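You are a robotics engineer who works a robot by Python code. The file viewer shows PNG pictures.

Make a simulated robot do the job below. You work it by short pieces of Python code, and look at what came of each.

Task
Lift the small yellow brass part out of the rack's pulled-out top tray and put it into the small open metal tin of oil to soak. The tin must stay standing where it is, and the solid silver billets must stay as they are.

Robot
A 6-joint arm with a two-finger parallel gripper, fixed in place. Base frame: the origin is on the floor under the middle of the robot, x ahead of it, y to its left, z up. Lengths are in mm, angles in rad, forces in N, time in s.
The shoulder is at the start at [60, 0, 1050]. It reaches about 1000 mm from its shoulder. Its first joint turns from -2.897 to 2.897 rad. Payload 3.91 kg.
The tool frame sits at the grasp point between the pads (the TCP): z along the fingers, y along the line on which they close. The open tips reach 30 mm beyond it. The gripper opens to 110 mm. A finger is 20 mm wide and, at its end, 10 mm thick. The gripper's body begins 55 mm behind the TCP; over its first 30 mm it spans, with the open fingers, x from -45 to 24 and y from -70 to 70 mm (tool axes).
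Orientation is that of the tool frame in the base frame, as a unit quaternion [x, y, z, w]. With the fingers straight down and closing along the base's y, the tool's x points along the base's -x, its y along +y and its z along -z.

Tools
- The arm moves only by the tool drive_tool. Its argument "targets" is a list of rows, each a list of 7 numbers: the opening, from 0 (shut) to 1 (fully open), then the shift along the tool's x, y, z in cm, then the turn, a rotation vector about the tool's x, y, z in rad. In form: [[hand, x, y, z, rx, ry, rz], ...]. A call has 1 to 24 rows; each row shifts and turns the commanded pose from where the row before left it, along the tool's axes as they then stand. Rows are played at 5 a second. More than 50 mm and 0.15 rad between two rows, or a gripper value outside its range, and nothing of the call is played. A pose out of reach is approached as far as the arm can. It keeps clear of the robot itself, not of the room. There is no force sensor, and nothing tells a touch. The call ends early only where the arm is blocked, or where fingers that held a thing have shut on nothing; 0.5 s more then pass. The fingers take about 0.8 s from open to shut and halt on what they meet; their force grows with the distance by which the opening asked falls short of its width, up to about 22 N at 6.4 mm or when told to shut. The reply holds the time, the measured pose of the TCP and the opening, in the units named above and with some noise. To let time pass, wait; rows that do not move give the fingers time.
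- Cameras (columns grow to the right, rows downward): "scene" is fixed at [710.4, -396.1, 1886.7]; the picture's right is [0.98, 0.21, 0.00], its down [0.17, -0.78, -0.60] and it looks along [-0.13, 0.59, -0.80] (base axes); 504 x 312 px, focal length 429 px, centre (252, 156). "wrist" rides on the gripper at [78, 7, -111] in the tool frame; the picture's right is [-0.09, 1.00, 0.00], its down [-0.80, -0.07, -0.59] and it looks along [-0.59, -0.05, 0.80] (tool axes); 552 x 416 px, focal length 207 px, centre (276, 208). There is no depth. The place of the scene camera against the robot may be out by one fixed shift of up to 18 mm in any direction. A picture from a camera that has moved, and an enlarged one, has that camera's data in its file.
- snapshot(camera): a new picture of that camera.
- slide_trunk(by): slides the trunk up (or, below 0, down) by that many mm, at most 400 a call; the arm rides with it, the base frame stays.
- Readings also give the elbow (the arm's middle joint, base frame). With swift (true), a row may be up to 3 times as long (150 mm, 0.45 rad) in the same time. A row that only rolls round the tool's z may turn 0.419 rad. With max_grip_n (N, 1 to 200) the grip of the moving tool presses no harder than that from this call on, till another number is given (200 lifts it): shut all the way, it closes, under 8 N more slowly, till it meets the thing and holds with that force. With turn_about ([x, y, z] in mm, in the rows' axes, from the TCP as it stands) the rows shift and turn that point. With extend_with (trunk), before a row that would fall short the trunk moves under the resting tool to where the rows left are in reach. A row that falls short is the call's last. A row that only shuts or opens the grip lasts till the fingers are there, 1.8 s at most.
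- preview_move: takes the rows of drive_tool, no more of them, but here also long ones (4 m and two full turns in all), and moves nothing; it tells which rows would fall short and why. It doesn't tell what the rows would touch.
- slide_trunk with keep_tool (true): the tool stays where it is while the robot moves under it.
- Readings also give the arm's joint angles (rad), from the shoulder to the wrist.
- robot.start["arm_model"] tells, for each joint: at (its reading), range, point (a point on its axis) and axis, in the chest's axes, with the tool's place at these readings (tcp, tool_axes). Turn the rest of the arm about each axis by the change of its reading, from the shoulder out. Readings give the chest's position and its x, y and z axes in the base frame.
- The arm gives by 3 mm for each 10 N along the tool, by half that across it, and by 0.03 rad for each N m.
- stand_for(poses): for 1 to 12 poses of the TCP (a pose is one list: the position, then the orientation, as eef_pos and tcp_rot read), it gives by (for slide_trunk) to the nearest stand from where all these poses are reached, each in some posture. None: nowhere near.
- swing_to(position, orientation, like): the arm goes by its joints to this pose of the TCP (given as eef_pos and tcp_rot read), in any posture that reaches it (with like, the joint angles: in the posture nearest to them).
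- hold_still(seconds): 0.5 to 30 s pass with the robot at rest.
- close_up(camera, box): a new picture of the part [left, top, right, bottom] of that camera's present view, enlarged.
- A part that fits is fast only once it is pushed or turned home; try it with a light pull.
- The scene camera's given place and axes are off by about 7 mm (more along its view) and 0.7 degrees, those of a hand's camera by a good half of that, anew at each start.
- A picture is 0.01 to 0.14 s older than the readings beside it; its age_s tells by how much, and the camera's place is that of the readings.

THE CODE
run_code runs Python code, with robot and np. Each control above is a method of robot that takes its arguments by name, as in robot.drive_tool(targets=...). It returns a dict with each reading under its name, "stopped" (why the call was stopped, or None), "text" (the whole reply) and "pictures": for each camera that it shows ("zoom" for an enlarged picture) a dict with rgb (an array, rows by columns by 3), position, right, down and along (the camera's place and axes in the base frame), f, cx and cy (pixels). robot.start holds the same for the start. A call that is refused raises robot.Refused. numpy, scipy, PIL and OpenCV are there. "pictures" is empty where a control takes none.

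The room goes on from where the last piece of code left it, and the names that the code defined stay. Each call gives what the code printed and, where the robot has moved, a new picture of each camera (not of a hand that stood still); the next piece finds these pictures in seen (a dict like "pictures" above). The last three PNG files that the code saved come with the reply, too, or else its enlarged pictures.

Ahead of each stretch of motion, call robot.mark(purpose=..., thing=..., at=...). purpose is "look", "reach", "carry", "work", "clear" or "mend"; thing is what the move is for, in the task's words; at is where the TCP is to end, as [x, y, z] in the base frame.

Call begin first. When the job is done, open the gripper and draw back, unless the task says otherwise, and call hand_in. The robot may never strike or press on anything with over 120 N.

Request:
begin()

```text
The code runs in /workdir/runs/start0.
time_s: 0.0
eef_pos: [357.9, 15.6, 1378.8]
tcp_rot: [0.0, 1.0, 0.0, -0.001]
gripper_width: 110.1
joint angles: [-0.276, -0.016, 0.0, 1.155, 0.0, 2.002, 0.276]
elbow: [4.5, -13.1, 1481.9]
trunk travel left (down, up): [-465.0, 75.0]
chest position: [0.3, 0.3, 1050.5]
chest axes: [[1.0, -0.0002, 0.0], [0.0002, 1.0, -0.0001], [0.0, 0.0001, 1.0]]
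at 0 s; pictures: scene, wrist
```

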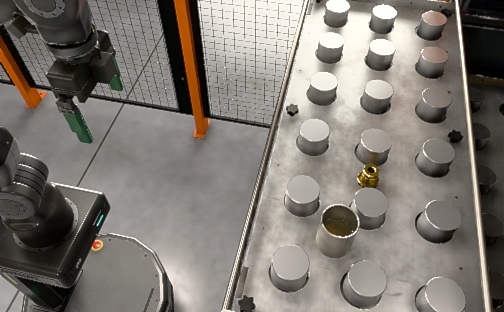

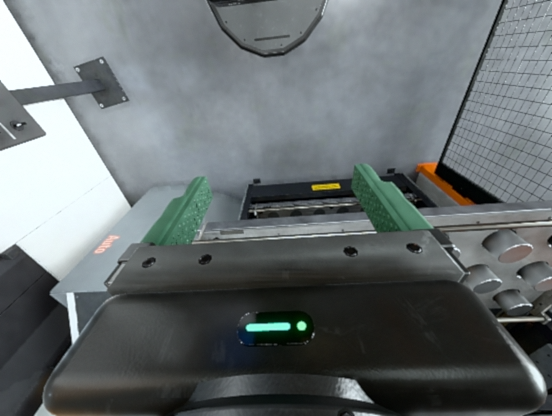

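```python
import json
from PIL import Image
print({k:(v if k not in('pictures',) else None) for k,v in robot.start.items()})
for c,p in robot.start['pictures'].items():
    print(c,{k:v for k,v in p.items() if k!='rgb'})
z=robot.close_up(camera='scene',box=[300,140,420,270])
print(z['text'])
zp=z['pictures']['zoom']
print({k:v for k,v in zp.items() if k!='rgb'},zp['rgb'].shape)
```

```text
{'stopped': None, 'text': 'time_s: 0.0\neef_pos: [357.9, 15.6, 1378.8]\ntcp_rot: [0.0, 1.0, 0.0, -0.001]\ngripper_width: 110.1\njoint angles: [-0.276, -0.016, 0.0, 1.155, 0.0, 2.002, 0.276]\nelbow: [4.5, -13.1, 1481.9]\ntrunk travel left (down, up): [-465.0, 75.0]\nchest position: [0.3, 0.3, 1050.5]\nchest axes: [[1.0, -0.0002, 0.0], [0.0002, 1.0, -0.0001], [0.0, 0.0001, 1.0]]', 'time_s': 0.0, 'eef_pos': [357.9, 15.6, 1378.8], 'tcp_rot': [0.0, 1.0, 0.0, -0.001], 'gripper_width': 110.1, 'joint angles': [-0.276, -0.016, 0.0, 1.155, 0.0, 2.002, 0.276], 'elbow': [4.5, -13.1, 1481.9], 'trunk travel left (down, up)': [-465.0, 75.0], 'chest position': [0.3, 0.3, 1050.5], 'chest axes': [[1.0, -0.0002, 0.0], [0.0002, 1.0, -0.0001], [0.0, 0.0001, 1.0]], 'pictures': None, 'arm_model': {'at': [-0.27611, -0.01553, 0.0, 1.15488, -0.00017, 2.00207, 0.27576], 'range': [[-2.86234, 2.86234], [-1.46608, 2.05949], [0.0, 0.0], [0.03491, 2.6529], [-2.86234, 2.86234], [-2.00713, 2.00713], [-3.00197, 3.00197]], 'point': [[60.0, -0.1, -179.9], [60.0, -0.1, 0.1], [58.1, -0.6, 129.1], [5.5, -15.5, 429.3], [126.3, 18.7, 432.0], [358.0, 16.7, 534.4], [358.0, 16.7, 464.4]], 'axis': [[0.0, 0.0001, -1.0], [-0.2727, 0.9621, 0.0001], [0.0, 0.0, 0.0], [-0.2727, 0.9621, 0.0001], [0.874, 0.2477, 0.4181], [-0.2726, 0.9621, -0.0002], [0.0001, -0.0001, -1.0]], 'slides': [False, False, False, False, False, False, False], 'tcp':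 [358.0, 16.7, 329.4], 'tool_axes': [[-1.0, -0.0003, -0.0001], [-0.0003, 1.0, -0.0001], [0.0001, -0.0001, -1.0]]}}
scene {'position': array([ 710.4, -396.1, 1886.7]), 'right': array([0.9769, 0.2139, 0.    ]), 'down': array([ 0.1711, -0.7814, -0.6001]), 'along': array([-0.1284,  0.5862, -0.7999]), 'f': 428.6, 'cx': 252.0, 'cy': 156.0, 'age_s': 0.112}
wrist {'position': array([ 278.7,   25. , 1489.7]), 'right': array([ 8.830e-02,  9.961e-01, -3.000e-04]), 'down': array([ 0.8013, -0.0709,  0.594 ]), 'along': array([ 0.5917, -0.0526, -0.8045]), 'f': 207.1, 'cx': 276.0, 'cy': 208.0, 'age_s': 0.086}
2.40 times; it has an f, cx and cy of its own
{'position': array([ 710.4, -396.1, 1886.7]), 'right': array([0.9769, 0.2139, 0.    ]), 'down': array([ 0.1711, -0.7814, -0.6001]), 'along': array([-0.1284,  0.5862, -0.7999]), 'f': 1028.7, 'cx': -7.2, 'cy': 38.4, 'age_s': 0.112} (312, 504, 3)
at 0 s; pictures: 002_zoom.png
```

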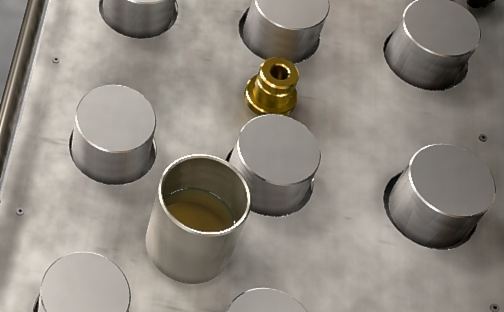

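```python
def up(p,name,k=2):
    im=Image.fromarray(p['rgb'].astype(np.uint8)); im=im.resize((im.width*k,im.height*k),Image.LANCZOS); im.save(name)
def cu(cam,box,name,k=2):
    p=robot.close_up(camera=cam,box=box)['pictures']['zoom']; up(p,name,k); print(name,{a:b for a,b in p.items() if a!='rgb'}); return p
S0=robot.start['pictures']['scene'];W0=robot.start['pictures']['wrist']
zb=cu('scene',[327,150,411,202],'zb.png')
zt=cu('scene',[286,197,388,261],'zt.png')
zw=cu('wrist',[400,200,552,330],'zw.png')
```

```text
zb.png {'position': array([ 710.4, -396.1, 1886.7]), 'right': array([0.9769, 0.2139, 0.    ]), 'down': array([ 0.1711, -0.7814, -0.6001]), 'along': array([-0.1284,  0.5862, -0.7999]), 'f': 2571.6, 'cx': -450.0, 'cy': 36.0, 'age_s': 0.112}
zt.png {'position': array([ 710.4, -396.1, 1886.7]), 'right': array([0.9769, 0.2139, 0.    ]), 'down': array([ 0.1711, -0.7814, -0.6001]), 'along': array([-0.1284,  0.5862, -0.7999]), 'f': 2089.5, 'cx': -162.4, 'cy': -199.9, 'age_s': 0.112}
zw.png {'position': array([ 278.7,   25. , 1489.7]), 'right': array([ 8.830e-02,  9.961e-01, -3.000e-04]), 'down': array([ 0.8013, -0.0709,  0.594 ]), 'along': array([ 0.5917, -0.0526, -0.8045]), 'f': 662.8, 'cx': -331.2, 'cy': 25.6, 'age_s': 0.086}
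at 0 s; pictures: zb.png, zt.png, zw.png
```

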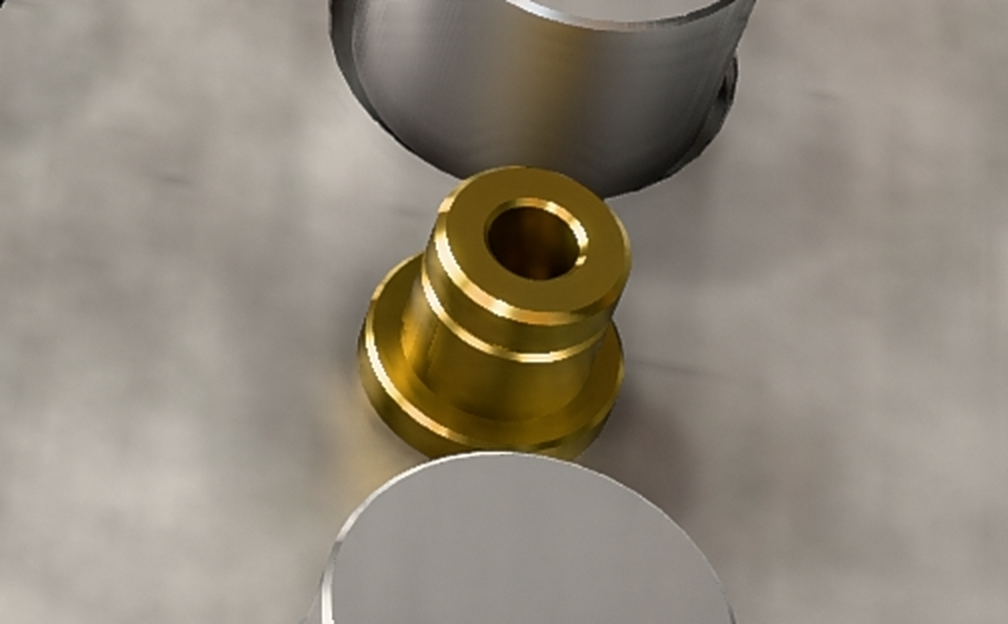

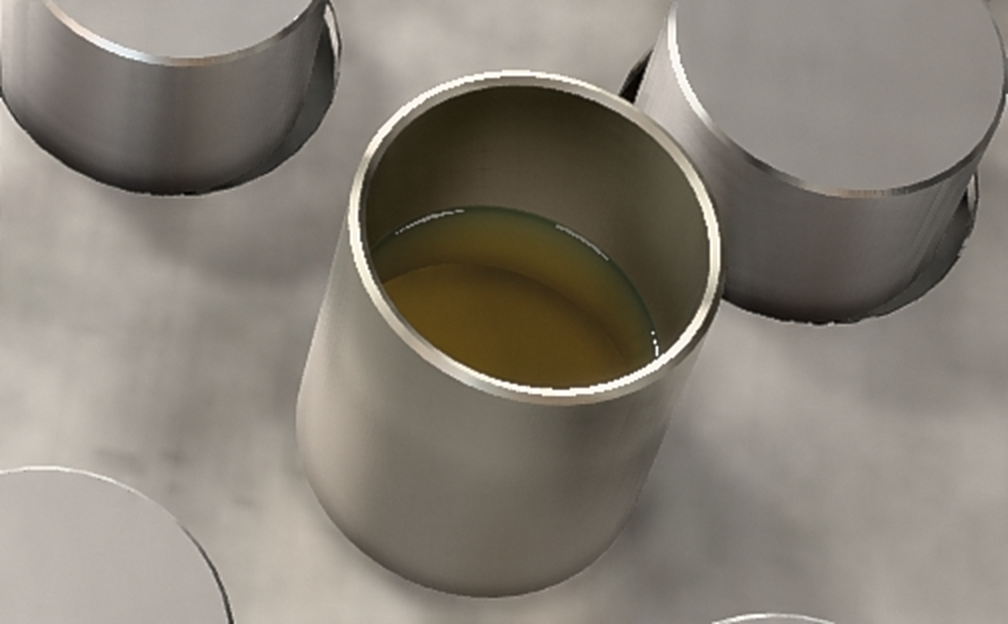

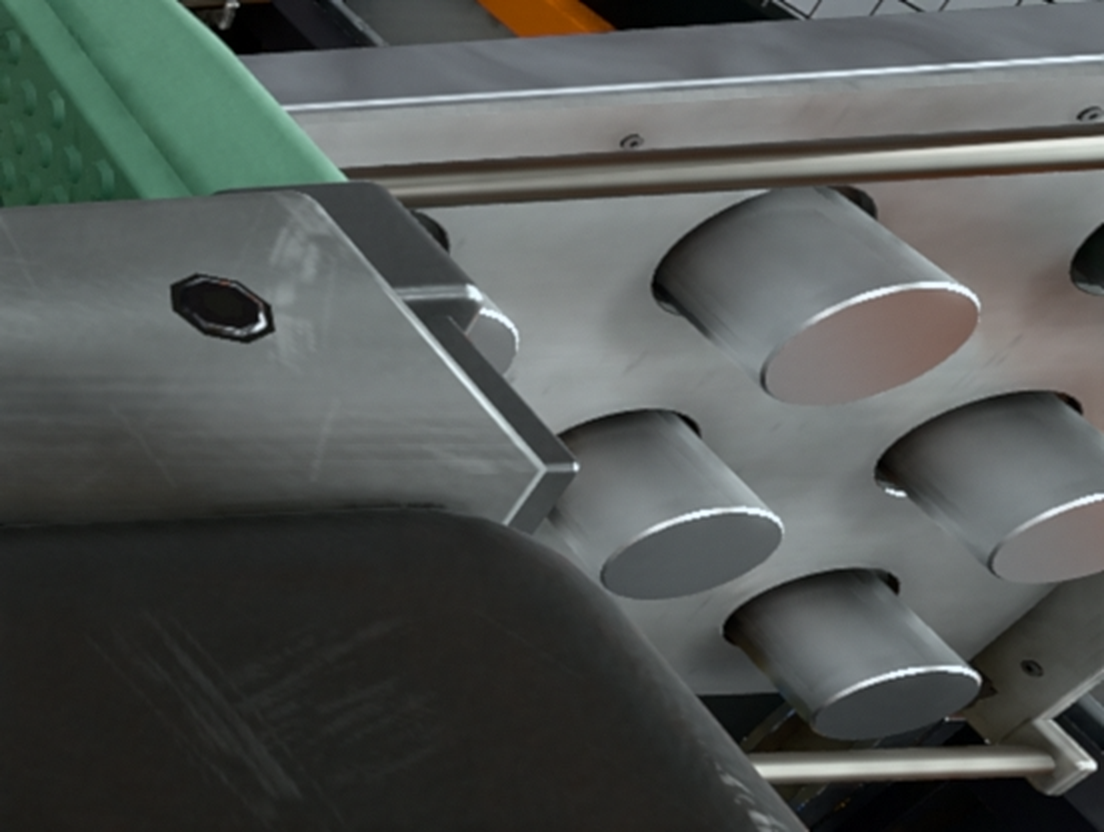

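```python
up(S0,'s0.png',3);up(W0,'w0.png',2)
zs=cu('scene',[270,0,480,130],'zs.png')
```

```text
zs.png {'position': array([ 710.4, -396.1, 1886.7]), 'right': array([0.9769, 0.2139, 0.    ]), 'down': array([ 0.1711, -0.7814, -0.6001]), 'along': array([-0.1284,  0.5862, -0.7999]), 'f': 1028.7, 'cx': -43.2, 'cy': 374.4, 'age_s': 0.112}
at 0 s; pictures: s0.png, w0.png, zs.png
```

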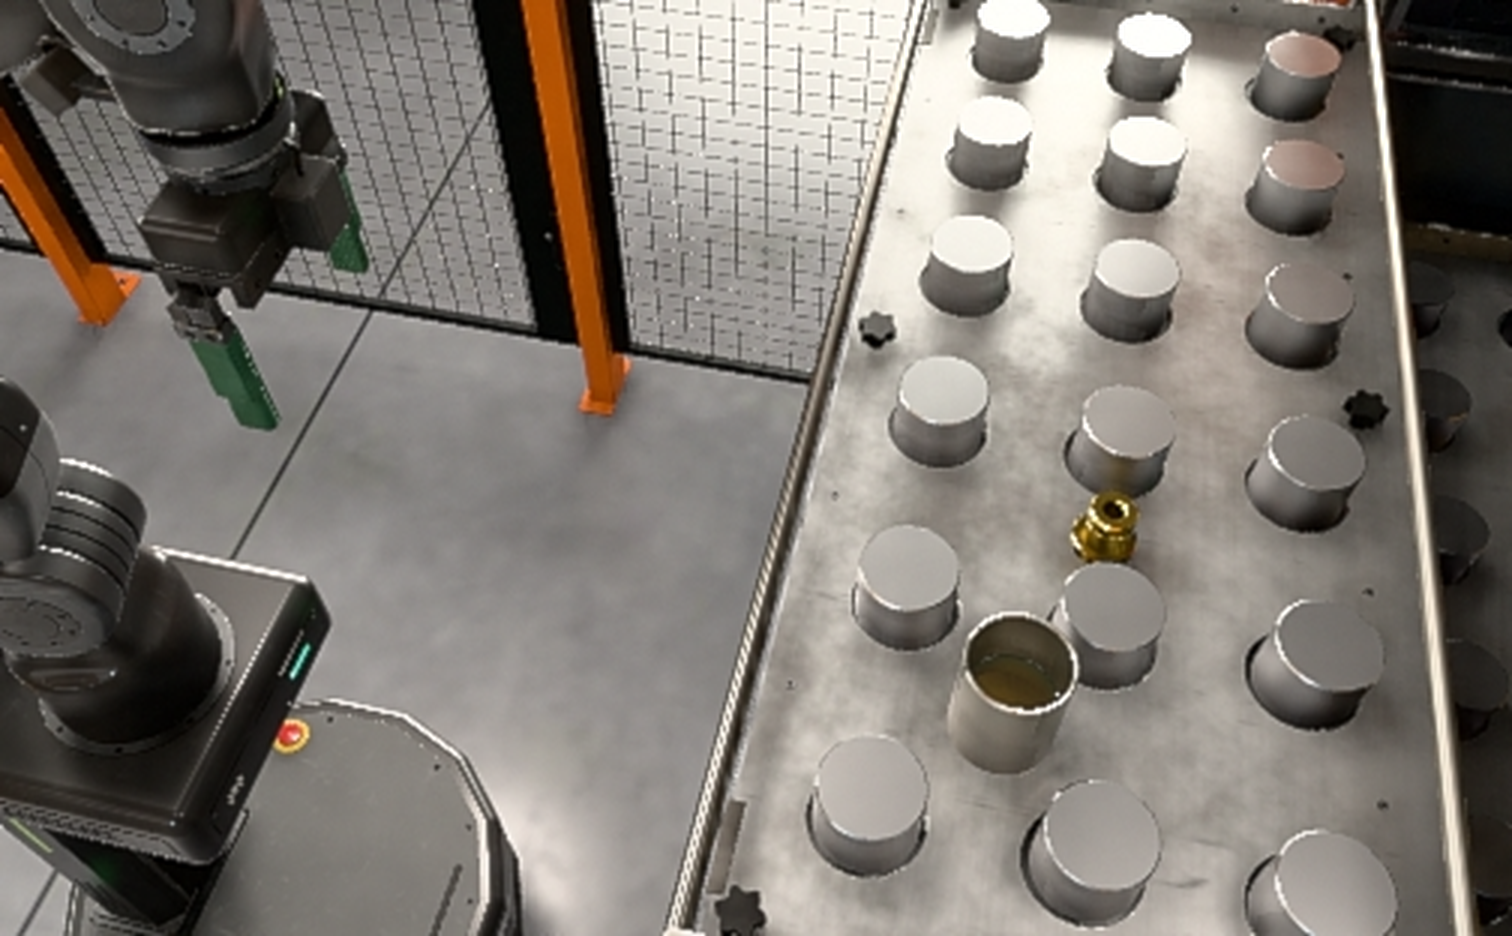

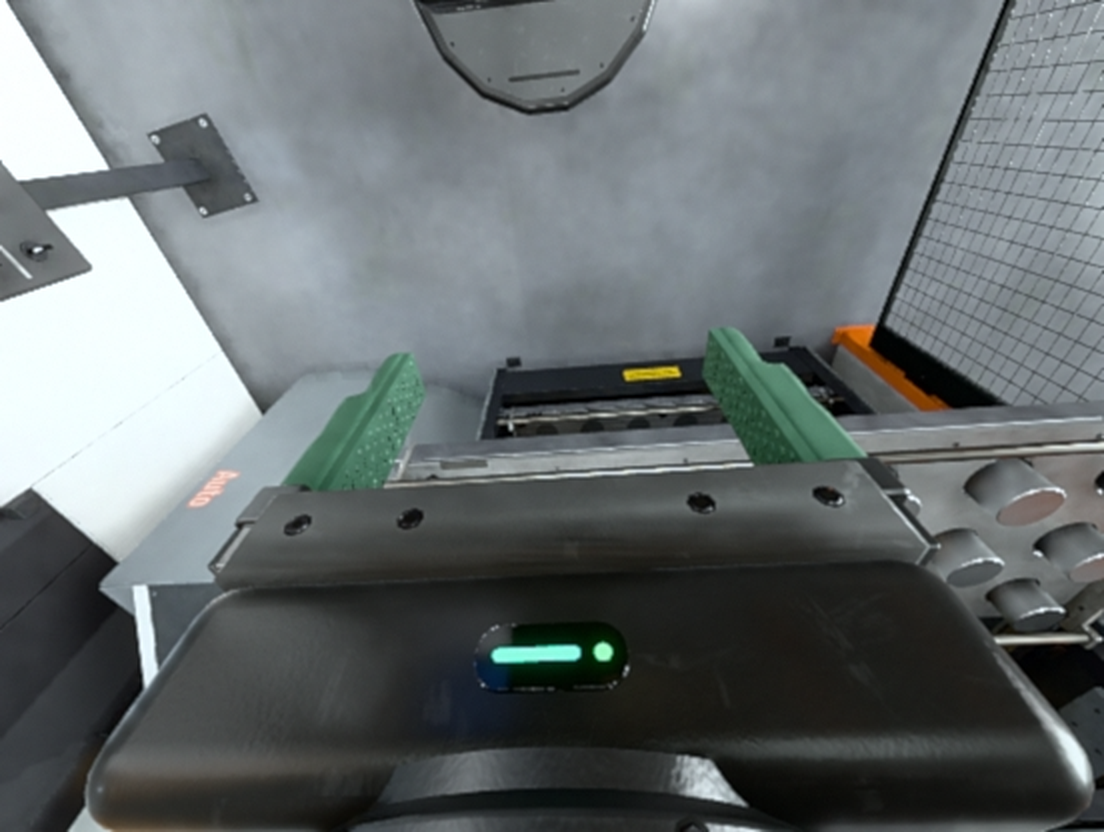

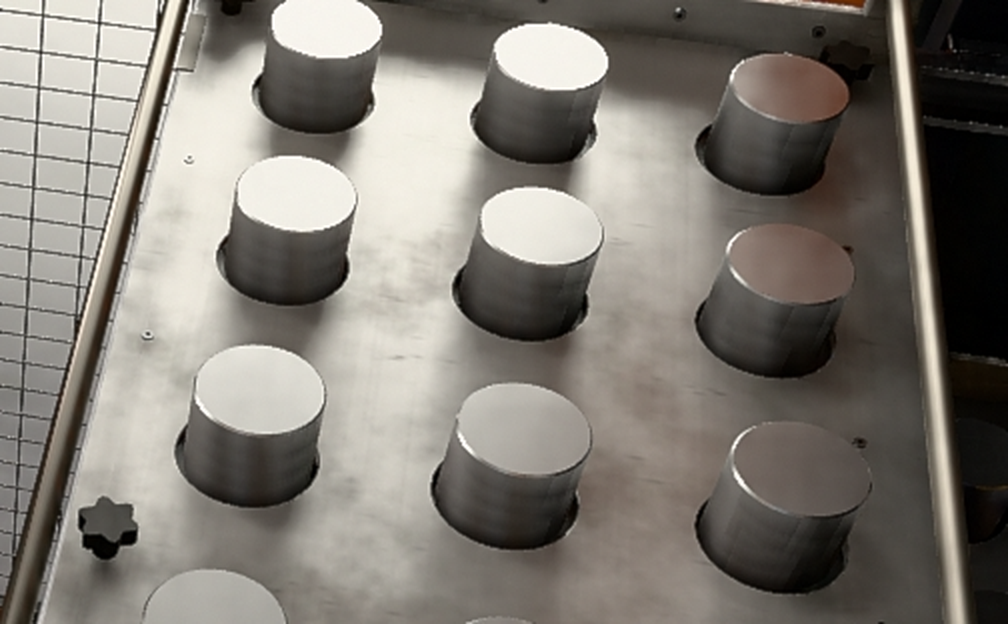

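```python
def ray(p,u,v,k=1):
    u=u/k;v=v/k
    d=np.array(p['along'])+np.array(p['right'])*(u-p['cx'])/p['f']+np.array(p['down'])*(v-p['cy'])/p['f']
    return np.array(p['position']),d/np.linalg.norm(d)
def tri(*rs):
    A=np.zeros((3,3));b=np.zeros(3)
    for o,d in rs:
        M=np.eye(3)-np.outer(d,d);A+=M;b+=M@o
    x=np.linalg.solve(A,b)
    return x.round(1),[round(float(np.linalg.norm(np.cross(x-o,d))),1) for o,d in rs]
def onz(r,z):
    o,d=r;return o+d*(z-o[2])/d[2]
def proj(p,X,k=1):
    d=np.array(X)-p['position'];z=d@p['along']
    return np.stack([(p['cx']+p['f']*(d@p['right'])/z)*k,(p['cy']+p['f']*(d@p['down'])/z)*k],-1)
W={'A':(871,343),'B':(692,553),'C':(896,703),'D':(1075,538)}
Sx={'11':(326,26),'12':(550,57),'13':(789,88),'21':(296,194),'22':(541,226),'23':(789,263),'31':(260,390),'32':(523,429),'33':(800,470)}
for a,w in W.items():
    for b,s in Sx.items():
        x,e=tri(ray(zw,*w,2),ray(zs,*s,2))
        if e[0]<20: print(a,b,x,e)
```

```text
A 21 [ 718.5  572.4 1148.7] [0.5, 0.5]
A 22 [ 879.5  764.2 1017. ] [11.3, 11.3]
B 21 [ 718.2  447.9 1235.4] [6.1, 6.1]
B 22 [ 853.7  571.9 1150.6] [0.9, 0.9]
B 23 [1029.6  731.3 1039.9] [11.5, 11.5]
C 11 [ 720.3  476.9 1295.8] [18.4, 18.4]
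C 12 [ 837.5  587.2 1233.4] [9.0, 9.0]
C 13 [ 991.8  732.1 1152.1] [2.8, 2.8]
C 21 [ 713.   441.  1272.3] [19.5, 19.5]
D 11 [ 720.4  575.  1239.6] [11.9, 11.9]
D 12 [ 853.   727.9 1152.8] [0.7, 0.7]
D 13 [1037.8  939.3 1033.7] [17.7, 17.7]
at 0 s; pictures: none, as the robot has not moved
```

```python
import cv2
for b,s in Sx.items(): print(b,onz(ray(zs,*s,2),1151).round(0))
for s in [(943,390),(1128,421),(1315,452),(909,565),(1113,604),(1328,644),(871,783),(1103,831),(1338,886)]:
    print(s,onz(ray(S0,*s,3),1151).round(0))
# diameter
print(np.linalg.norm(onz(ray(zs,455,425,2),1151)-onz(ray(zs,592,435,2),1151)))
def circ(c,r,n=100):
    t=np.linspace(0,2*np.pi,n);return np.array(c)+np.stack([r*np.cos(t),r*np.sin(t),0*t],1)
def draw(p,cs,name,k=2):
    im=np.array(Image.fromarray(p['rgb'].astype(np.uint8)).resize((p['rgb'].shape[1]*k,p['rgb'].shape[0]*k),Image.LANCZOS))
    for c,r in cs:
        q=proj(p,circ(c,r),k)
        cv2.polylines(im,[(q*16).astype(np.int32)],False,(255,0,0),1,cv2.LINE_AA,4)
    Image.fromarray(im).save(name)
c=onz(ray(zs,523,429,2),1151)
for zz in range(1080,1125,5): print(zz,onz(ray(zs,505,497,2),zz).round(0),c.round(0))
for zz in [1100]:
    print('brass base',onz(ray(zb,488,362,2),zz),'tin base',onz(ray(zt,472,440,2),zz))
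for zz in range(1120,1220,10):
    print(zz,'brass top',onz(ray(zb,535,240,2),zz).round(0),'tin top',onz(ray(zt,537,237,2),zz).round(0))
```

```text
11 [ 720.  732. 1151.]
12 [ 853.  730. 1151.]
13 [ 992.  729. 1151.]
21 [ 719.  569. 1151.]
22 [ 854.  570. 1151.]
23 [ 986.  567. 1151.]
31 [ 717.  407. 1151.]
32 [ 850.  407. 1151.]
33 [ 986.  407. 1151.]
(943, 390) [ 714.  244. 1151.]
(1128, 421) [ 850.  244. 1151.]
(1315, 452) [ 984.  243. 1151.]
(909, 565) [ 711.   85. 1151.]
(1113, 604) [ 848.   84. 1151.]
(1328, 644) [ 985.   83. 1151.]
(871, 783) [ 711.  -75. 1151.]
(1103, 831) [ 850.  -75. 1151.]
(1338, 886) [ 984.  -79. 1151.]
68.4063474058891
1080 [ 856.  429. 1080.] [ 850.  407. 1151.]
1085 [ 855.  424. 1085.] [ 850.  407. 1151.]
1090 [ 855.  419. 1090.] [ 850.  407. 1151.]
1095 [ 854.  414. 1095.] [ 850.  407. 1151.]
1100 [ 853.  409. 1100.] [ 850.  407. 1151.]
1105 [ 852.  404. 1105.] [ 850.  407. 1151.]
1110 [ 851.  399. 1110.] [ 850.  407. 1151.]
1115 [ 850.  394. 1115.] [ 850.  407. 1151.]
1120 [ 849.  388. 1120.] [ 850.  407. 1151.]
brass base [ 847.1104698   169.92355143 1100.        ] tin base [ 789.23882179    5.54751491 1100.        ]
1120 brass top [ 851.  184. 1120.] tin top [ 796.   44. 1120.]
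1130 brass top [ 849.  177. 1130.] tin top [ 795.   38. 1130.]
1140 brass top [ 847.  169. 1140.] tin top [ 793.   32. 1140.]
1150 brass top [ 845.  162. 1150.] tin top [ 792.   26. 1150.]
1160 brass top [ 843.  154. 1160.] tin top [ 791.   21. 1160.]
1170 brass top [ 841.  146. 1170.] tin top [ 790.   15. 1170.]
1180 brass top [ 840.  139. 1180.] tin top [ 789.    9. 1180.]
1190 brass top [ 838.  131. 1190.] tin top [ 788.    4. 1190.]
1200 brass top [ 836.  124. 1200.] tin top [ 787.   -2. 1200.]
1210 brass top [ 834.  116. 1210.] tin top [ 786.   -8. 1210.]
at 0 s; pictures: none, as the robot has not moved
```

```python
from scipy.optimize import least_squares
def fitc(p,pts,z,k=2):
    P=np.array([onz(ray(p,u,v,k),z)[:2] for u,v in pts])
    r=least_squares(lambda a:np.linalg.norm(P-a[:2],axis=1)-a[2],[*P.mean(0),20])
    return r.x.round(1),np.abs(r.fun).max().round(2)
tin_top=[(350,215),(372,140),(440,85),(520,70),(610,88),(690,155),(724,255),(700,335),(640,387),(560,404),(470,385),(390,318)]
tin_bot=[(297,430),(315,500),(370,560),(430,589),(490,597),(560,581),(615,540)]
br_top=[(432,232),(455,187),(520,166),(590,188),(631,255),(612,302),(545,324),(470,298)]
br_fl=[(364,325),(385,280),(415,257),(380,385),(440,432),(500,446),(570,434),(612,398),(622,355)]
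br_bot=[(359,355),(375,405),(425,452),(580,455),(610,420)]
for z in(1180,1185,1190,1195):print('tin top',z,fitc(zt,tin_top,z))
for z in(1098,1102,1106):print('tin bot',z,fitc(zt,tin_bot,z),'br bot',fitc(zb,br_bot,z))
for z in(1135,1140,1145):print('br top',z,fitc(zb,br_top,z))
for z in(1105,1110,1115):print('br fl',z,fitc(zb,br_fl,z))
oil=[(372,248),(410,218),(470,206),(540,220),(600,255),(645,310),(658,350)]
for z in(1120,1130,1140,1150):print('oil',z,fitc(zt,oil,z))
```

```text
tin top 1180 (array([789. ,  10.4,  35.5]), np.float64(0.64))
tin top 1185 (array([788.4,   7.5,  35.2]), np.float64(0.64))
tin top 1190 (array([787.9,   4.7,  35. ]), np.float64(0.64))
tin top 1195 (array([787.3,   1.8,  34.7]), np.float64(0.63))
tin bot 1098 (array([788.5,   7.2,  35.2]), np.float64(0.32)) br bot (array([847.5, 170.2,  23.5]), np.float64(0.03))
tin bot 1102 (array([788.1,   5.2,  35. ]), np.float64(0.32)) br bot (array([846.8, 167.3,  23.3]), np.float64(0.03))
tin bot 1106 (array([787.7,   3.1,  34.8]), np.float64(0.32)) br bot (array([846.1, 164.5,  23.2]), np.float64(0.03))
br top 1135 (array([847.3, 171.9,  17.3]), np.float64(0.27))
br top 1140 (array([846.4, 168.1,  17.2]), np.float64(0.27))
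br top 1145 (array([845.5, 164.4,  17.1]), np.float64(0.27))
br fl 1105 (array([846.8, 170.5,  22.8]), np.float64(0.78))
br fl 1110 (array([845.9, 166.9,  22.7]), np.float64(0.78))
br fl 1115 (array([845. , 163.2,  22.5]), np.float64(0.77))
oil 1120 (array([789.7,  15.7,  33. ]), np.float64(0.51))
oil 1130 (array([788.7,  10.3,  32.5]), np.float64(0.5))
oil 1140 (array([787.6,   4.9,  32.1]), np.float64(0.5))
oil 1150 (array([ 7.866e+02, -5.000e-01,  3.170e+01]), np.float64(0.49))
at 0 s; pictures: none, as the robot has not moved
```

```python
f1=cu('wrist',[130,165,240,248],'f1.png')
f2=cu('wrist',[335,155,445,238],'f2.png')
f3=cu('scene',[20,50,180,150],'f3.png')
```

```text
f1.png {'position': array([ 278.7,   25. , 1489.7]), 'right': array([ 8.830e-02,  9.961e-01, -3.000e-04]), 'down': array([ 0.8013, -0.0709,  0.594 ]), 'along': array([ 0.5917, -0.0526, -0.8045]), 'f': 1038.1, 'cx': 732.1, 'cy': 215.5, 'age_s': 0.086}
f2.png {'position': array([ 278.7,   25. , 1489.7]), 'right': array([ 8.830e-02,  9.961e-01, -3.000e-04]), 'down': array([ 0.8013, -0.0709,  0.594 ]), 'along': array([ 0.5917, -0.0526, -0.8045]), 'f': 1038.1, 'cx': -295.4, 'cy': 265.6, 'age_s': 0.086}
f3.png {'position': array([ 710.4, -396.1, 1886.7]), 'right': array([0.9769, 0.2139, 0.    ]), 'down': array([ 0.1711, -0.7814, -0.6001]), 'along': array([-0.1284,  0.5862, -0.7999]), 'f': 1337.3, 'cx': 726.2, 'cy': 330.7, 'age_s': 0.112}
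at 0 s; pictures: f1.png, f2.png, f3.png
```

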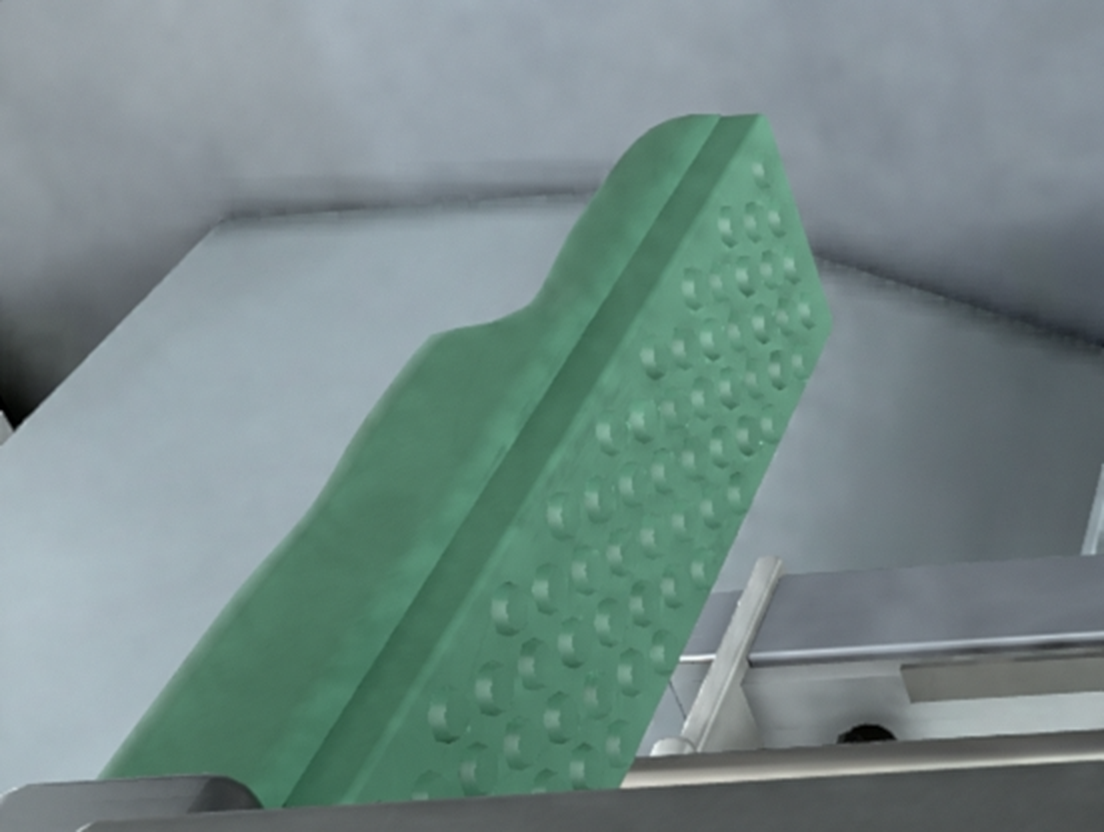

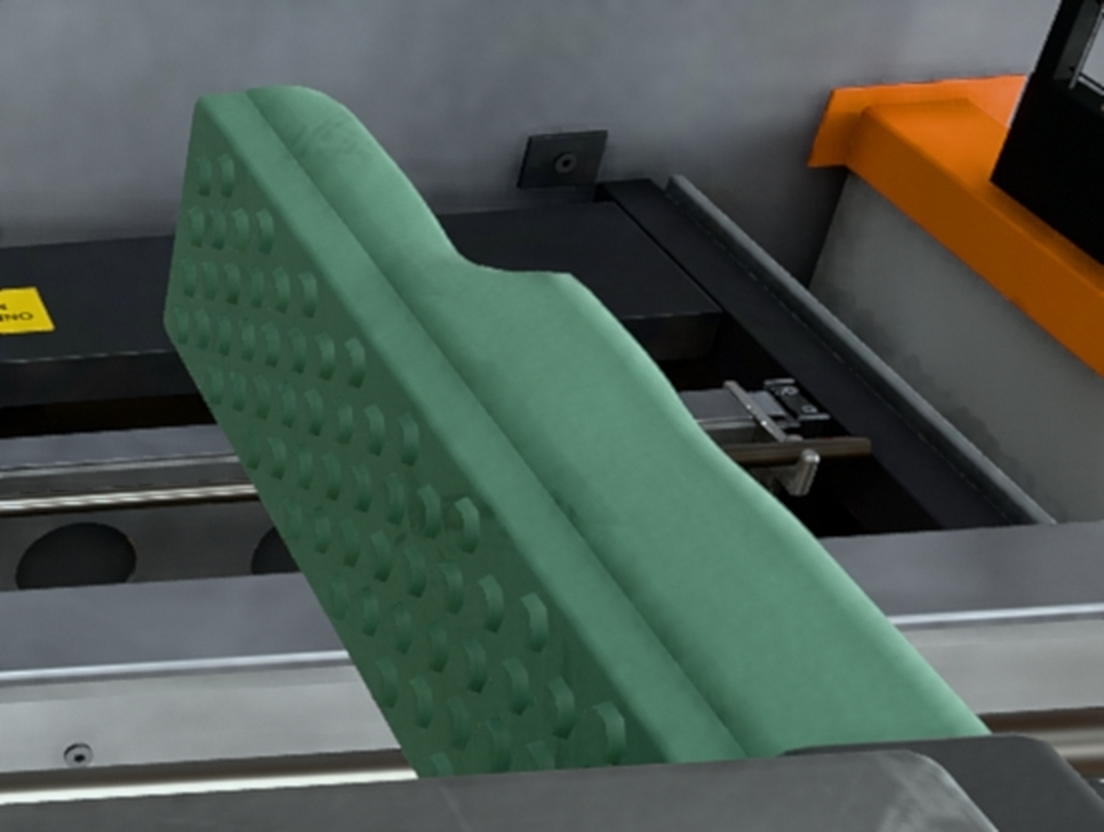

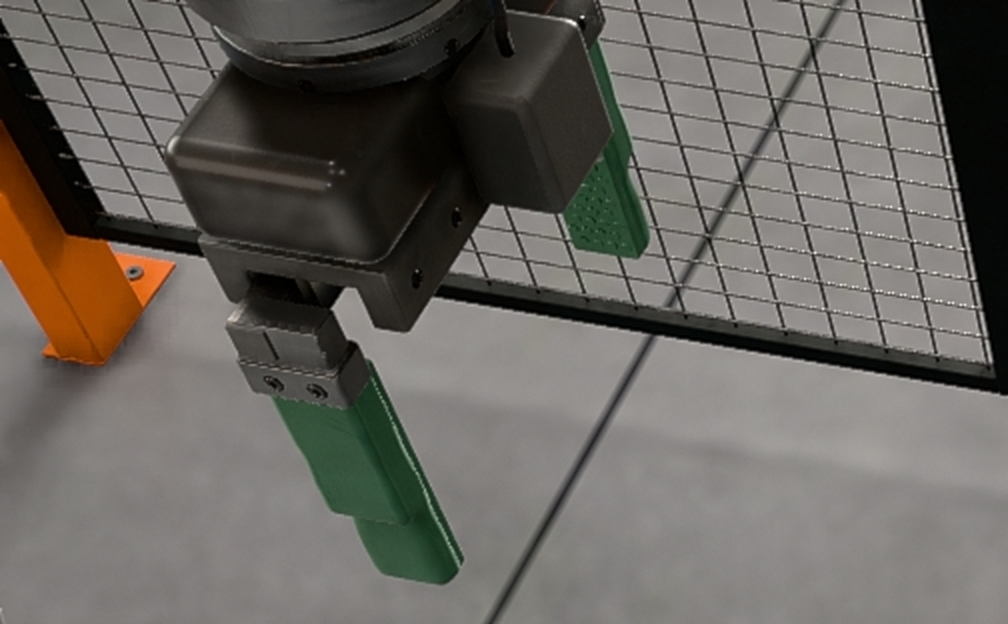

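```python
from scipy.spatial.transform import Rotation as Rot
def T(r): return np.array(r['eef_pos']),Rot.from_quat(r['tcp_rot']).as_matrix()
p0,R0=T(robot.start)
def tool_on(p,u,v,ax,val,pose=(p0,R0)):
    o,d=ray(p,u,v,2);o=pose[1].T@(o-pose[0]);d=pose[1].T@d
    return (o+d*(val-o[ax])/d[ax]).round(1)
print('pad corners',tool_on(f1,764,114,1,-55),tool_on(f1,832,322,1,-55),tool_on(f2,197,98,1,55),tool_on(f2,164,322,1,55))
for x in (10,12):
  print(x)
  for q in [(764,114),(720,115),(690,115),(640,138),(600,190),(535,300),(500,320),(435,335),(370,410),(310,510),(240,590),(100,778),(340,800),(285,803)]:print(q,tool_on(f1,*q,0,x))
  for q in [(197,98),(248,90),(300,85),(350,110),(410,180),(460,255),(500,270),(570,273),(650,355),(700,425),(790,510),(988,733),(745,755)]:print(q,tool_on(f2,*q,0,x))
print('scene')
for q in [(383,575),(447,584),(463,562),(333,513),(405,523),(275,400),(350,408),(250,393),(343,407),(228,327)]:
    print(q,tool_on(f3,*q,1,-55),tool_on(f3,*q,1,-65),tool_on(f3,*q,1,-70))
for q in [(575,250),(640,258)]: print(tool_on(f3,*q,1,55))
```

```text
pad corners [  4.2 -55.   41.7] [-16.5 -55.   41.9] [17.8 55.  13.6] [ 1.  55.  13.6]
10
(764, 114) [ 10.  -50.   29.9]
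(720, 115) [ 10.  -53.5  30.3]
(690, 115) [ 10.  -56.   30.7]
(640, 138) [ 10.  -58.9  27.6]
(600, 190) [ 10.  -59.3  19.9]
(535, 300) [ 10.  -58.7   5.2]
(500, 320) [ 10.  -60.3   3. ]
(435, 335) [ 10.  -64.2   1.8]
(370, 410) [ 10.  -64.9  -6.4]
(310, 510) [ 10.  -64.2 -16.4]
(240, 590) [ 10.  -65.  -23.4]
(100, 778) [ 10.  -65.2 -37.7]
(340, 800) [ 10.  -51.6 -40.3]
(285, 803) [ 10.  -54.4 -40.3]
(197, 98) [10.  60.7 29.3]
(248, 90) [10.  64.6 29.9]
(300, 85) [10.  68.4 30.1]
(350, 110) [10.  70.3 25.5]
(410, 180) [10.  70.4 14.7]
(460, 255) [10.  69.6  4.5]
(500, 270) [10.  71.2  2.4]
(570, 273) [10.  75.   1.4]
(650, 355) [10.  75.3 -8.2]
(700, 425) [ 10.   74.6 -15.4]
(790, 510) [ 10.   75.2 -23.5]
(988, 733) [ 10.   75.  -40.6]
(745, 755) [ 10.   64.1 -41.1]
12
(764, 114) [ 12.  -48.3  25.9]
(720, 115) [ 12.  -51.7  26.3]
(690, 115) [ 12.  -54.1  26.7]
(640, 138) [ 12.  -56.9  23.6]
(600, 190) [ 12.  -57.3  16.1]
(535, 300) [ 12.  -56.8   1.9]
(500, 320) [ 12.  -58.3  -0.2]
(435, 335) [ 12.  -62.   -1.5]
(370, 410) [ 12.  -62.8  -9.5]
(310, 510) [ 12.  -62.1 -19.2]
(240, 590) [ 12.  -62.8 -26. ]
(100, 778) [ 12.  -63.1 -39.8]
(340, 800) [ 12.  -49.9 -42.4]
(285, 803) [ 12.  -52.6 -42.3]
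(197, 98) [12.  59.3 25.3]
(248, 90) [12.  63.  25.9]
(300, 85) [12.  66.7 26. ]
(350, 110) [12.  68.5 21.6]
(410, 180) [12.  68.6 11. ]
(460, 255) [12.  67.9  1.2]
(500, 270) [12.  69.4 -0.9]
(570, 273) [12.  73.1 -1.8]
(650, 355) [ 12.   73.4 -11.2]
(700, 425) [ 12.   72.7 -18.2]
(790, 510) [ 12.   73.3 -26. ]
(988, 733) [ 12.   73.1 -42.7]
(745, 755) [ 12.   62.6 -43.1]
scene
(383, 575) [  3.2 -55.   21.5] [ -6.7 -65.    6.6] [-11.7 -70.   -0.8]
(447, 584) [-14.6 -55.   20.3] [-24.1 -65.    5.5] [-28.8 -70.   -1.9]
(463, 562) [-22.4 -55.    9.4] [-31.6 -65.   -5.1] [-36.3 -70.  -12.4]
(333, 513) [  8.6 -55.   -1.5] [ -1.5 -65.  -15.7] [ -6.5 -70.  -22.9]
(405, 523) [-10.9 -55.   -2.7] [-20.5 -65.  -16.9] [-25.3 -70.  -24. ]
(275, 400) [  8.5 -55.  -42.7] [ -1.6 -65.  -55.8] [ -6.6 -70.  -62.3]
(350, 408) [-11.2 -55.  -44.6] [-20.7 -65.  -57.6] [-25.5 -70.  -64.1]
(250, 393) [ 14.5 -55.  -43.7] [  4.3 -65.  -56.8] [ -0.9 -70.  -63.3]
(343, 407) [ -9.4 -55.  -44.5] [-19.  -65.  -57.5] [-23.8 -70.  -64. ]
(228, 327) [ 11.  -55.  -66.6] [  0.9 -65.  -79. ] [ -4.2 -70.  -85.2]
[-3.9 55.  11.1]
[-23.2  55.   10.1]
at 0 s; pictures: none, as the robot has not moved
```

```python
Rdown=np.array([[-1,0,0],[0,1,0],[0,0,-1.]])
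def Rt(th,yaw=0): # lean: fingers point outward by th deg
    return Rot.from_euler('z',yaw,degrees=True).as_matrix()@Rot.from_euler('y',-th,degrees=True).as_matrix()@Rdown
print(Rt(20))
def pose(tip,th,yaw=0):
    R=Rt(th,yaw);return np.array(tip)-30*R[:,2],R
def pl(P): return [*map(float,P[0]),*map(float,Rot.from_matrix(P[1]).as_quat())]
for name,tip in [('grasp',(849,168,1127)),('lift',(849,168,1195)),('lift2',(830,140,1230)),('overtin',(789,5,1230)),('intin',(789,5,1166))]:
    for th in (0,4,8,12,15,18,21,24,27):
        r=robot.stand_for(poses=[pl(pose(tip,th))])
        print(name,th,r['text'].replace('\n',' | ')[:150])
```

```text
[[-0.93969262  0.          0.34202014]
 [ 0.          1.          0.        ]
 [-0.34202014  0.         -0.93969262]]
grasp 0 by: None
grasp 4 by: None
grasp 8 by: None
grasp 12 by: None
grasp 15 by: None
grasp 18 by: None
grasp 21 by: None
grasp 24 by: None
grasp 27 by: None
lift 0 by: None
lift 4 by: None
lift 8 by: None
lift 12 by: None
lift 15 by: None
lift 18 by: None
lift 21 by: None
lift 24 by: None
lift 27 by: None
lift2 0 by: None
lift2 4 by: None
lift2 8 by: None
lift2 12 by: None
lift2 15 by: None
lift2 18 by: None
lift2 21 by: None
lift2 24 by: None
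lift2 27 by: None
overtin 0 by: None
overtin 4 by: None
overtin 8 by: None
overtin 12 by: None
overtin 15 by: None
overtin 18 by: None
overtin 21 by: None
overtin 24 by: 0.0
overtin 27 by: 0.0
intin 0 by: None
intin 4 by: None
intin 8 by: None
intin 12 by: None
intin 15 by: 0.0
intin 18 by: 0.0
intin 21 by: 0.0
intin 24 by: 0.0
intin 27 by: 0.0
at 0 s; pictures: scene, wrist
```

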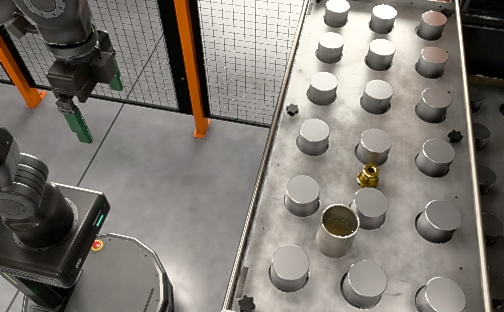

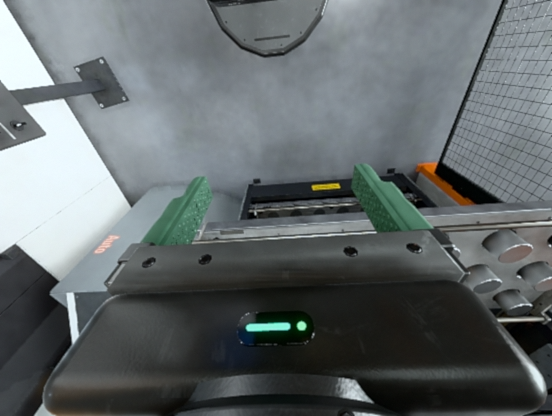

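```python
AM=robot.start['arm_model']
q0=np.array(AM['at']);rng=np.array(AM['range'])
def fk(q,cz):
    p=np.array(AM['tcp']);R=np.array(AM['tool_axes']).T
    for i in range(6,-1,-1):
        a=np.array(AM['axis'][i])
        if np.linalg.norm(a)<.5: continue
        M=Rot.from_rotvec(a/np.linalg.norm(a)*(q[i]-q0[i])).as_matrix();c=np.array(AM['point'][i])
        p=c+M@(p-c);R=M@R
    return p+[0,0,cz],R
idx=[0,1,3,4,5,6]
def ik(P,cz,qi=None):
    if qi is None: qi=np.array([-0.25,1.1,0,0.4,0,1.3,0.25])
    def f(x):
        q=np.zeros(7);q[idx]=x;p,R=fk(q,cz)
        return np.r_[p-P[0],300*Rot.from_matrix(R@P[1].T).as_rotvec()]
    r=least_squares(f,np.clip(qi[idx],rng[idx,0]+1e-4,rng[idx,1]-1e-4),bounds=(rng[idx,0],rng[idx,1]))
    q=np.zeros(7);q[idx]=r.x
    return q,np.linalg.norm(r.fun)
for name,tip in [('grasp',(849,168,1127)),('lift',(849,168,1190)),('overtin',(789,5,1230)),('intin',(789,5,1166))]:
  for yaw in (0,15):
    for th in (0,4,8,12,15,18,21,24,27):
        q,e=ik(pose(tip,th,yaw),1125)
        if e<8: print(name,yaw,th,q.round(2),round(e,1))
def rowto(Pa,Pb,g):
    return [g,*map(float,Pa[1].T@(Pb[0]-Pa[0])/10),*map(float,Rot.from_matrix(Pa[1].T@Pb[1]).as_rotvec())]
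for th in (15,18,21,24):
    print(th,robot.preview_move(targets=[rowto((p0,R0),pose((849,168,1127),th),1)])['text'])
```

```text
grasp 0 12 [-0.31  1.26  0.    0.03 -0.06  1.64  0.3 ] 2.2
grasp 0 15 [-0.31  1.2   0.    0.17 -0.08  1.52  0.31] 0.0
grasp 0 18 [-0.32  1.14  0.    0.3  -0.1   1.4   0.32] 0.0
grasp 0 21 [-0.32  1.1   0.    0.41 -0.12  1.29  0.34] 0.0
grasp 0 24 [-0.33  1.06  0.    0.5  -0.14  1.18  0.36] 0.0
grasp 0 27 [-0.33  1.03  0.    0.59 -0.17  1.09  0.38] 0.0
grasp 15 12 [-0.29  1.26  0.    0.03 -0.01  1.64  0.03] 1.4
grasp 15 15 [-0.29  1.19  0.    0.18 -0.01  1.51  0.03] 0.0
grasp 15 18 [-0.29  1.13  0.    0.31 -0.01  1.39  0.03] 0.0
grasp 15 21 [-0.29  1.09  0.    0.41 -0.01  1.28  0.03] 0.0
grasp 15 24 [-0.29  1.05  0.    0.5  -0.01  1.17  0.04] 0.0
grasp 15 27 [-0.29  1.01  0.    0.58 -0.02  1.07  0.04] 0.0
lift 0 18 [-0.32  1.18  0.    0.05 -0.1   1.61  0.3 ] 0.0
lift 0 21 [-0.32  1.11  0.    0.22 -0.11  1.47  0.31] 0.0
lift 0 24 [-0.33  1.05  0.    0.34 -0.13  1.35  0.33] 0.0
lift 0 27 [-0.33  1.01  0.    0.44 -0.16  1.25  0.35] 0.0
lift 15 18 [-0.29  1.16  0.    0.07 -0.01  1.59  0.03] 0.0
lift 15 21 [-0.29  1.09  0.    0.23 -0.01  1.46  0.03] 0.0
lift 15 24 [-0.29  1.04  0.    0.34 -0.01  1.34  0.03] 0.0
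lift 15 27 [-0.29  1.    0.    0.44 -0.02  1.23  0.03] 0.0
overtin 0 4 [-0.1   1.1   0.    0.06 -0.01  1.91  0.1 ] 0.0
overtin 0 8 [-0.1   1.    0.    0.25 -0.01  1.75  0.1 ] 0.0
overtin 0 12 [-0.1   0.93  0.    0.4  -0.02  1.6   0.1 ] 0.0
overtin 0 15 [-0.11  0.89  0.    0.49 -0.03  1.5   0.1 ] 0.0
overtin 0 18 [-0.11  0.85  0.    0.57 -0.03  1.41  0.11] 0.0
overtin 0 21 [-0.11  0.81  0.    0.65 -0.04  1.32  0.11] 0.0
overtin 0 24 [-0.11  0.78  0.    0.72 -0.05  1.23  0.12] 0.0
overtin 0 27 [-0.11  0.75  0.    0.78 -0.06  1.14  0.12] 0.0
overtin 15 4 [-0.09  1.1   0.    0.05  0.01  1.92 -0.16] 0.0
overtin 15 8 [-0.09  1.01  0.    0.24  0.02  1.76 -0.17] 0.0
overtin 15 12 [-0.08  0.94  0.    0.38  0.04  1.62 -0.17] 0.0
overtin 15 15 [-0.08  0.89  0.    0.46  0.05  1.52 -0.18] 0.0
overtin 15 18 [-0.08  0.86  0.    0.54  0.06  1.43 -0.18] 0.0
overtin 15 21 [-0.07  0.82  0.    0.61  0.07  1.35 -0.19] 0.0
overtin 15 24 [-0.07  0.79  0.    0.68  0.08  1.26 -0.2 ] 0.0
overtin 15 27 [-0.07  0.76  0.    0.74  0.09  1.18 -0.21] 0.0
intin 0 0 [-0.1   1.12  0.    0.19 -0.    1.83  0.1 ] 0.0
intin 0 4 [-0.1   1.04  0.    0.35 -0.01  1.68  0.1 ] 0.0
intin 0 8 [-0.1   0.98  0.    0.47 -0.01  1.55  0.1 ] 0.0
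intin 0 12 [-0.1   0.93  0.    0.58 -0.02  1.42  0.1 ] 0.0
intin 0 15 [-0.11  0.89  0.    0.65 -0.03  1.33  0.11] 0.0
intin 0 18 [-0.11  0.86  0.    0.72 -0.03  1.24  0.11] 0.0
intin 0 21 [-0.11  0.83  0.    0.79 -0.04  1.15  0.12] 0.0
intin 0 24 [-0.11  0.81  0.    0.85 -0.05  1.07  0.13] 0.0
intin 0 27 [-0.11  0.78  0.    0.91 -0.06  0.98  0.13] 0.0
intin 15 0 [-0.1   1.12  0.    0.19 -0.    1.83 -0.17] 0.0
intin 15 4 [-0.09  1.05  0.    0.34  0.01  1.69 -0.17] 0.0
intin 15 8 [-0.09  0.99  0.    0.46  0.02  1.56 -0.17] 0.0
intin 15 12 [-0.08  0.93  0.    0.56  0.04  1.44 -0.18] 0.0
intin 15 15 [-0.08  0.9   0.    0.63  0.05  1.35 -0.18] 0.0
intin 15 18 [-0.08  0.87  0.    0.7   0.06  1.27 -0.19] 0.0
intin 15 21 [-0.07  0.84  0.    0.76  0.07  1.18 -0.2 ] 0.0
intin 15 24 [-0.07  0.81  0.    0.82  0.09  1.1  -0.21] 0.0
intin 15 27 [-0.07  0.79  0.    0.87  0.1   1.02 -0.23] 0.0
15 would fall short: row 1 (row 1: joint 3 at its end (1 is at the shoulder); short by 24.0 mm and 0.0 rad; the last pose is in reach with the trunk moved by 50.0 mm; with extend_with the robot looks for a place from which the rows are in reach)
18 would fall short: row 1 (row 1: joint 3 at its end (1 is at the shoulder); short by 6.0 mm and 0.0 rad; the last pose is in reach with the trunk moved by 50.0 mm; with extend_with the robot looks for a place from which the rows are in reach)
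21 every row is in reach
24 every row is in reach
at 0 s; pictures: scene, wrist
```

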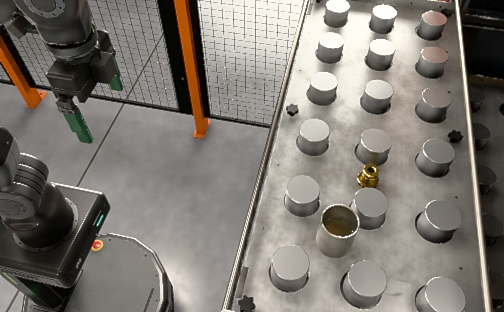

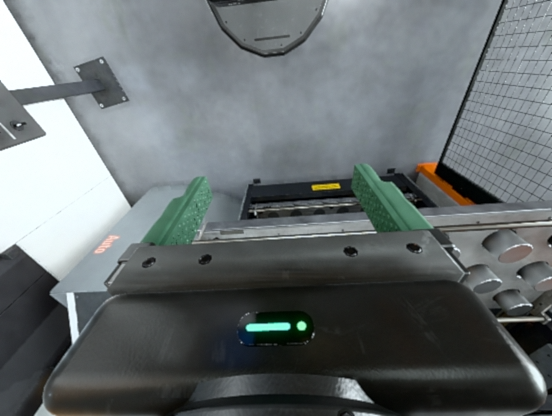

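```python
from scipy.spatial.transform import Slerp
from scipy.interpolate import CubicSpline, PchipInterpolator
def path(Ps,gs,n,ease=True):
    pts=np.array([P[0] for P in Ps]);s=np.r_[0,np.cumsum(np.linalg.norm(np.diff(pts,axis=0),axis=1)+1e-6)];s/=s[-1]
    sp=PchipInterpolator(s,pts);sl=Slerp(s,Rot.from_matrix([P[1] for P in Ps]))
    t=np.linspace(0,1,n+1)
    if ease: t=0.3*t+0.7*(1-np.cos(np.pi*t))/2
    t=np.clip(t,0,1)
    Q=[(sp(a),sl(a).as_matrix()) for a in t]
    return [rowto(Q[i],Q[i+1],float(np.interp(t[i+1],s,gs))) for i in range(n)],Q
def show(r):
    print(r['stopped'],r['text'])
PA=pose((715,132,1250),16)
robot.mark(purpose='reach',thing='small yellow brass part',at=[841,168,1156])
r=robot.slide_trunk(by=75,keep_tool=True);show(r)
rows,Q=path([T(r),PA],[1,48/110],13)
print(np.round(rows,2));pv=robot.preview_move(targets=rows)['text'];print(pv)
if 'every row' in pv:
    r=robot.drive_tool(targets=rows);show(r);print(PA[0])
```

```text
None time_s: 1.7
eef_pos: [357.8, 15.5, 1378.3]
tcp_rot: [0.0, 1.0, 0.0, -0.001]
gripper_width: 110.1
joint angles: [-0.276, -0.049, 0.0, 1.388, 0.0, 1.803, 0.276]
elbow: [-6.7, -21.5, 1549.7]
trunk travel left (down, up): [-540.0, 0.0]
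chest position: [-0.4, 0.2, 1122.4]
chest axes: [[1.0, 0.0, 0.0], [0.0, 1.0, -0.0001], [0.0, 0.0001, 1.0]]
[[ 0.98 -1.16  0.39  0.33  0.   -0.01  0.  ]
 [ 0.95 -1.85  0.62  0.54  0.   -0.01  0.  ]
 [ 0.91 -2.46  0.83  0.76  0.   -0.02  0.  ]
 [ 0.86 -2.97  1.    0.98  0.   -0.02  0.  ]
 [ 0.81 -3.34  1.14  1.2   0.   -0.03  0.  ]
 [ 0.75 -3.55  1.22  1.38  0.   -0.03  0.  ]
 [ 0.69 -3.59  1.25  1.52  0.   -0.03  0.  ]
 [ 0.63 -3.46  1.22  1.59  0.   -0.03  0.  ]
 [ 0.57 -3.18  1.14  1.58  0.   -0.03  0.  ]
 [ 0.52 -2.76  1.    1.47  0.   -0.02  0.  ]
 [ 0.48 -2.25  0.83  1.26  0.   -0.02  0.  ]
 [ 0.46 -1.66  0.62  0.98  0.   -0.01  0.  ]
 [ 0.44 -1.03  0.39  0.63  0.   -0.01  0.  ]]
every row is in reach
None time_s: 5.8
eef_pos: [708.8, 133.9, 1280.8]
tcp_rot: [0.001, 0.99, 0.001, 0.141]
gripper_width: 47.0
joint angles: [-0.328, 0.696, 0.0, 0.766, -0.091, 1.408, 0.333]
elbow: [285.5, 76.4, 1480.9]
joints allow a turn about the tool's z of: [2.618, -3.316]
trunk travel left (down, up): [-540.0, 0.0]
chest position: [1.7, 0.5, 1122.8]
chest axes: [[1.0, 0.0, -0.0015], [0.0, 1.0, -0.0006], [0.0015, 0.0006, 1.0]]
[ 706.73087933  132.         1278.83785088]
at 6 s; pictures: scene, wrist
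```

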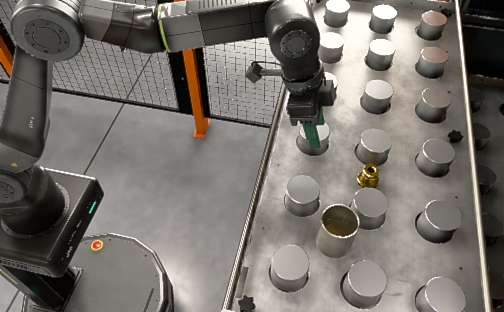

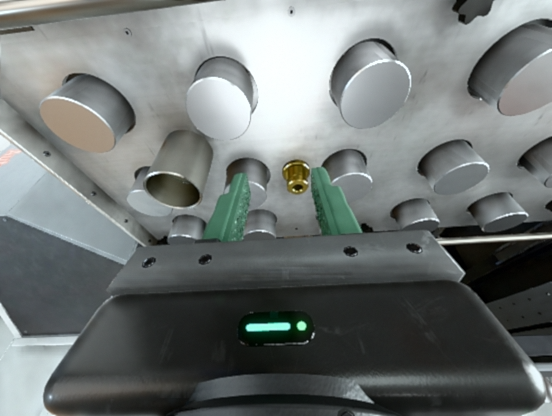

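```python
rA=r;WA=seen['wrist'];SA=seen['scene']
a1=cu('wrist',[232,150,332,225],'a1.png')
a2=cu('wrist',[120,120,250,218],'a2.png')
a3=cu('scene',[280,100,400,174],'a3.png')
print(robot.snapshot(camera='wrist')['text'])
```

```text
a1.png {'position': array([ 601.6,  140.4, 1366.6]), 'right': array([0.0867, 0.9959, 0.0244]), 'down': array([ 0.6043, -0.072 ,  0.7935]), 'along': array([ 0.792 , -0.0541, -0.608 ]), 'f': 1143.3, 'cx': 242.9, 'cy': 321.2, 'age_s': 0.105}
a2.png {'position': array([ 601.6,  140.4, 1366.6]), 'right': array([0.0867, 0.9959, 0.0244]), 'down': array([ 0.6043, -0.072 ,  0.7935]), 'along': array([ 0.792 , -0.0541, -0.608 ]), 'f': 879.2, 'cx': 662.3, 'cy': 373.6, 'age_s': 0.105}
a3.png {'position': array([ 710.4, -396.1, 1886.7]), 'right': array([0.9769, 0.2139, 0.    ]), 'down': array([ 0.1711, -0.7814, -0.6001]), 'along': array([-0.1284,  0.5862, -0.7999]), 'f': 1800.1, 'cx': -117.6, 'cy': 235.8, 'age_s': 0.097}
taken
at 6 s; pictures: a1.png, a2.png, a3.png
```

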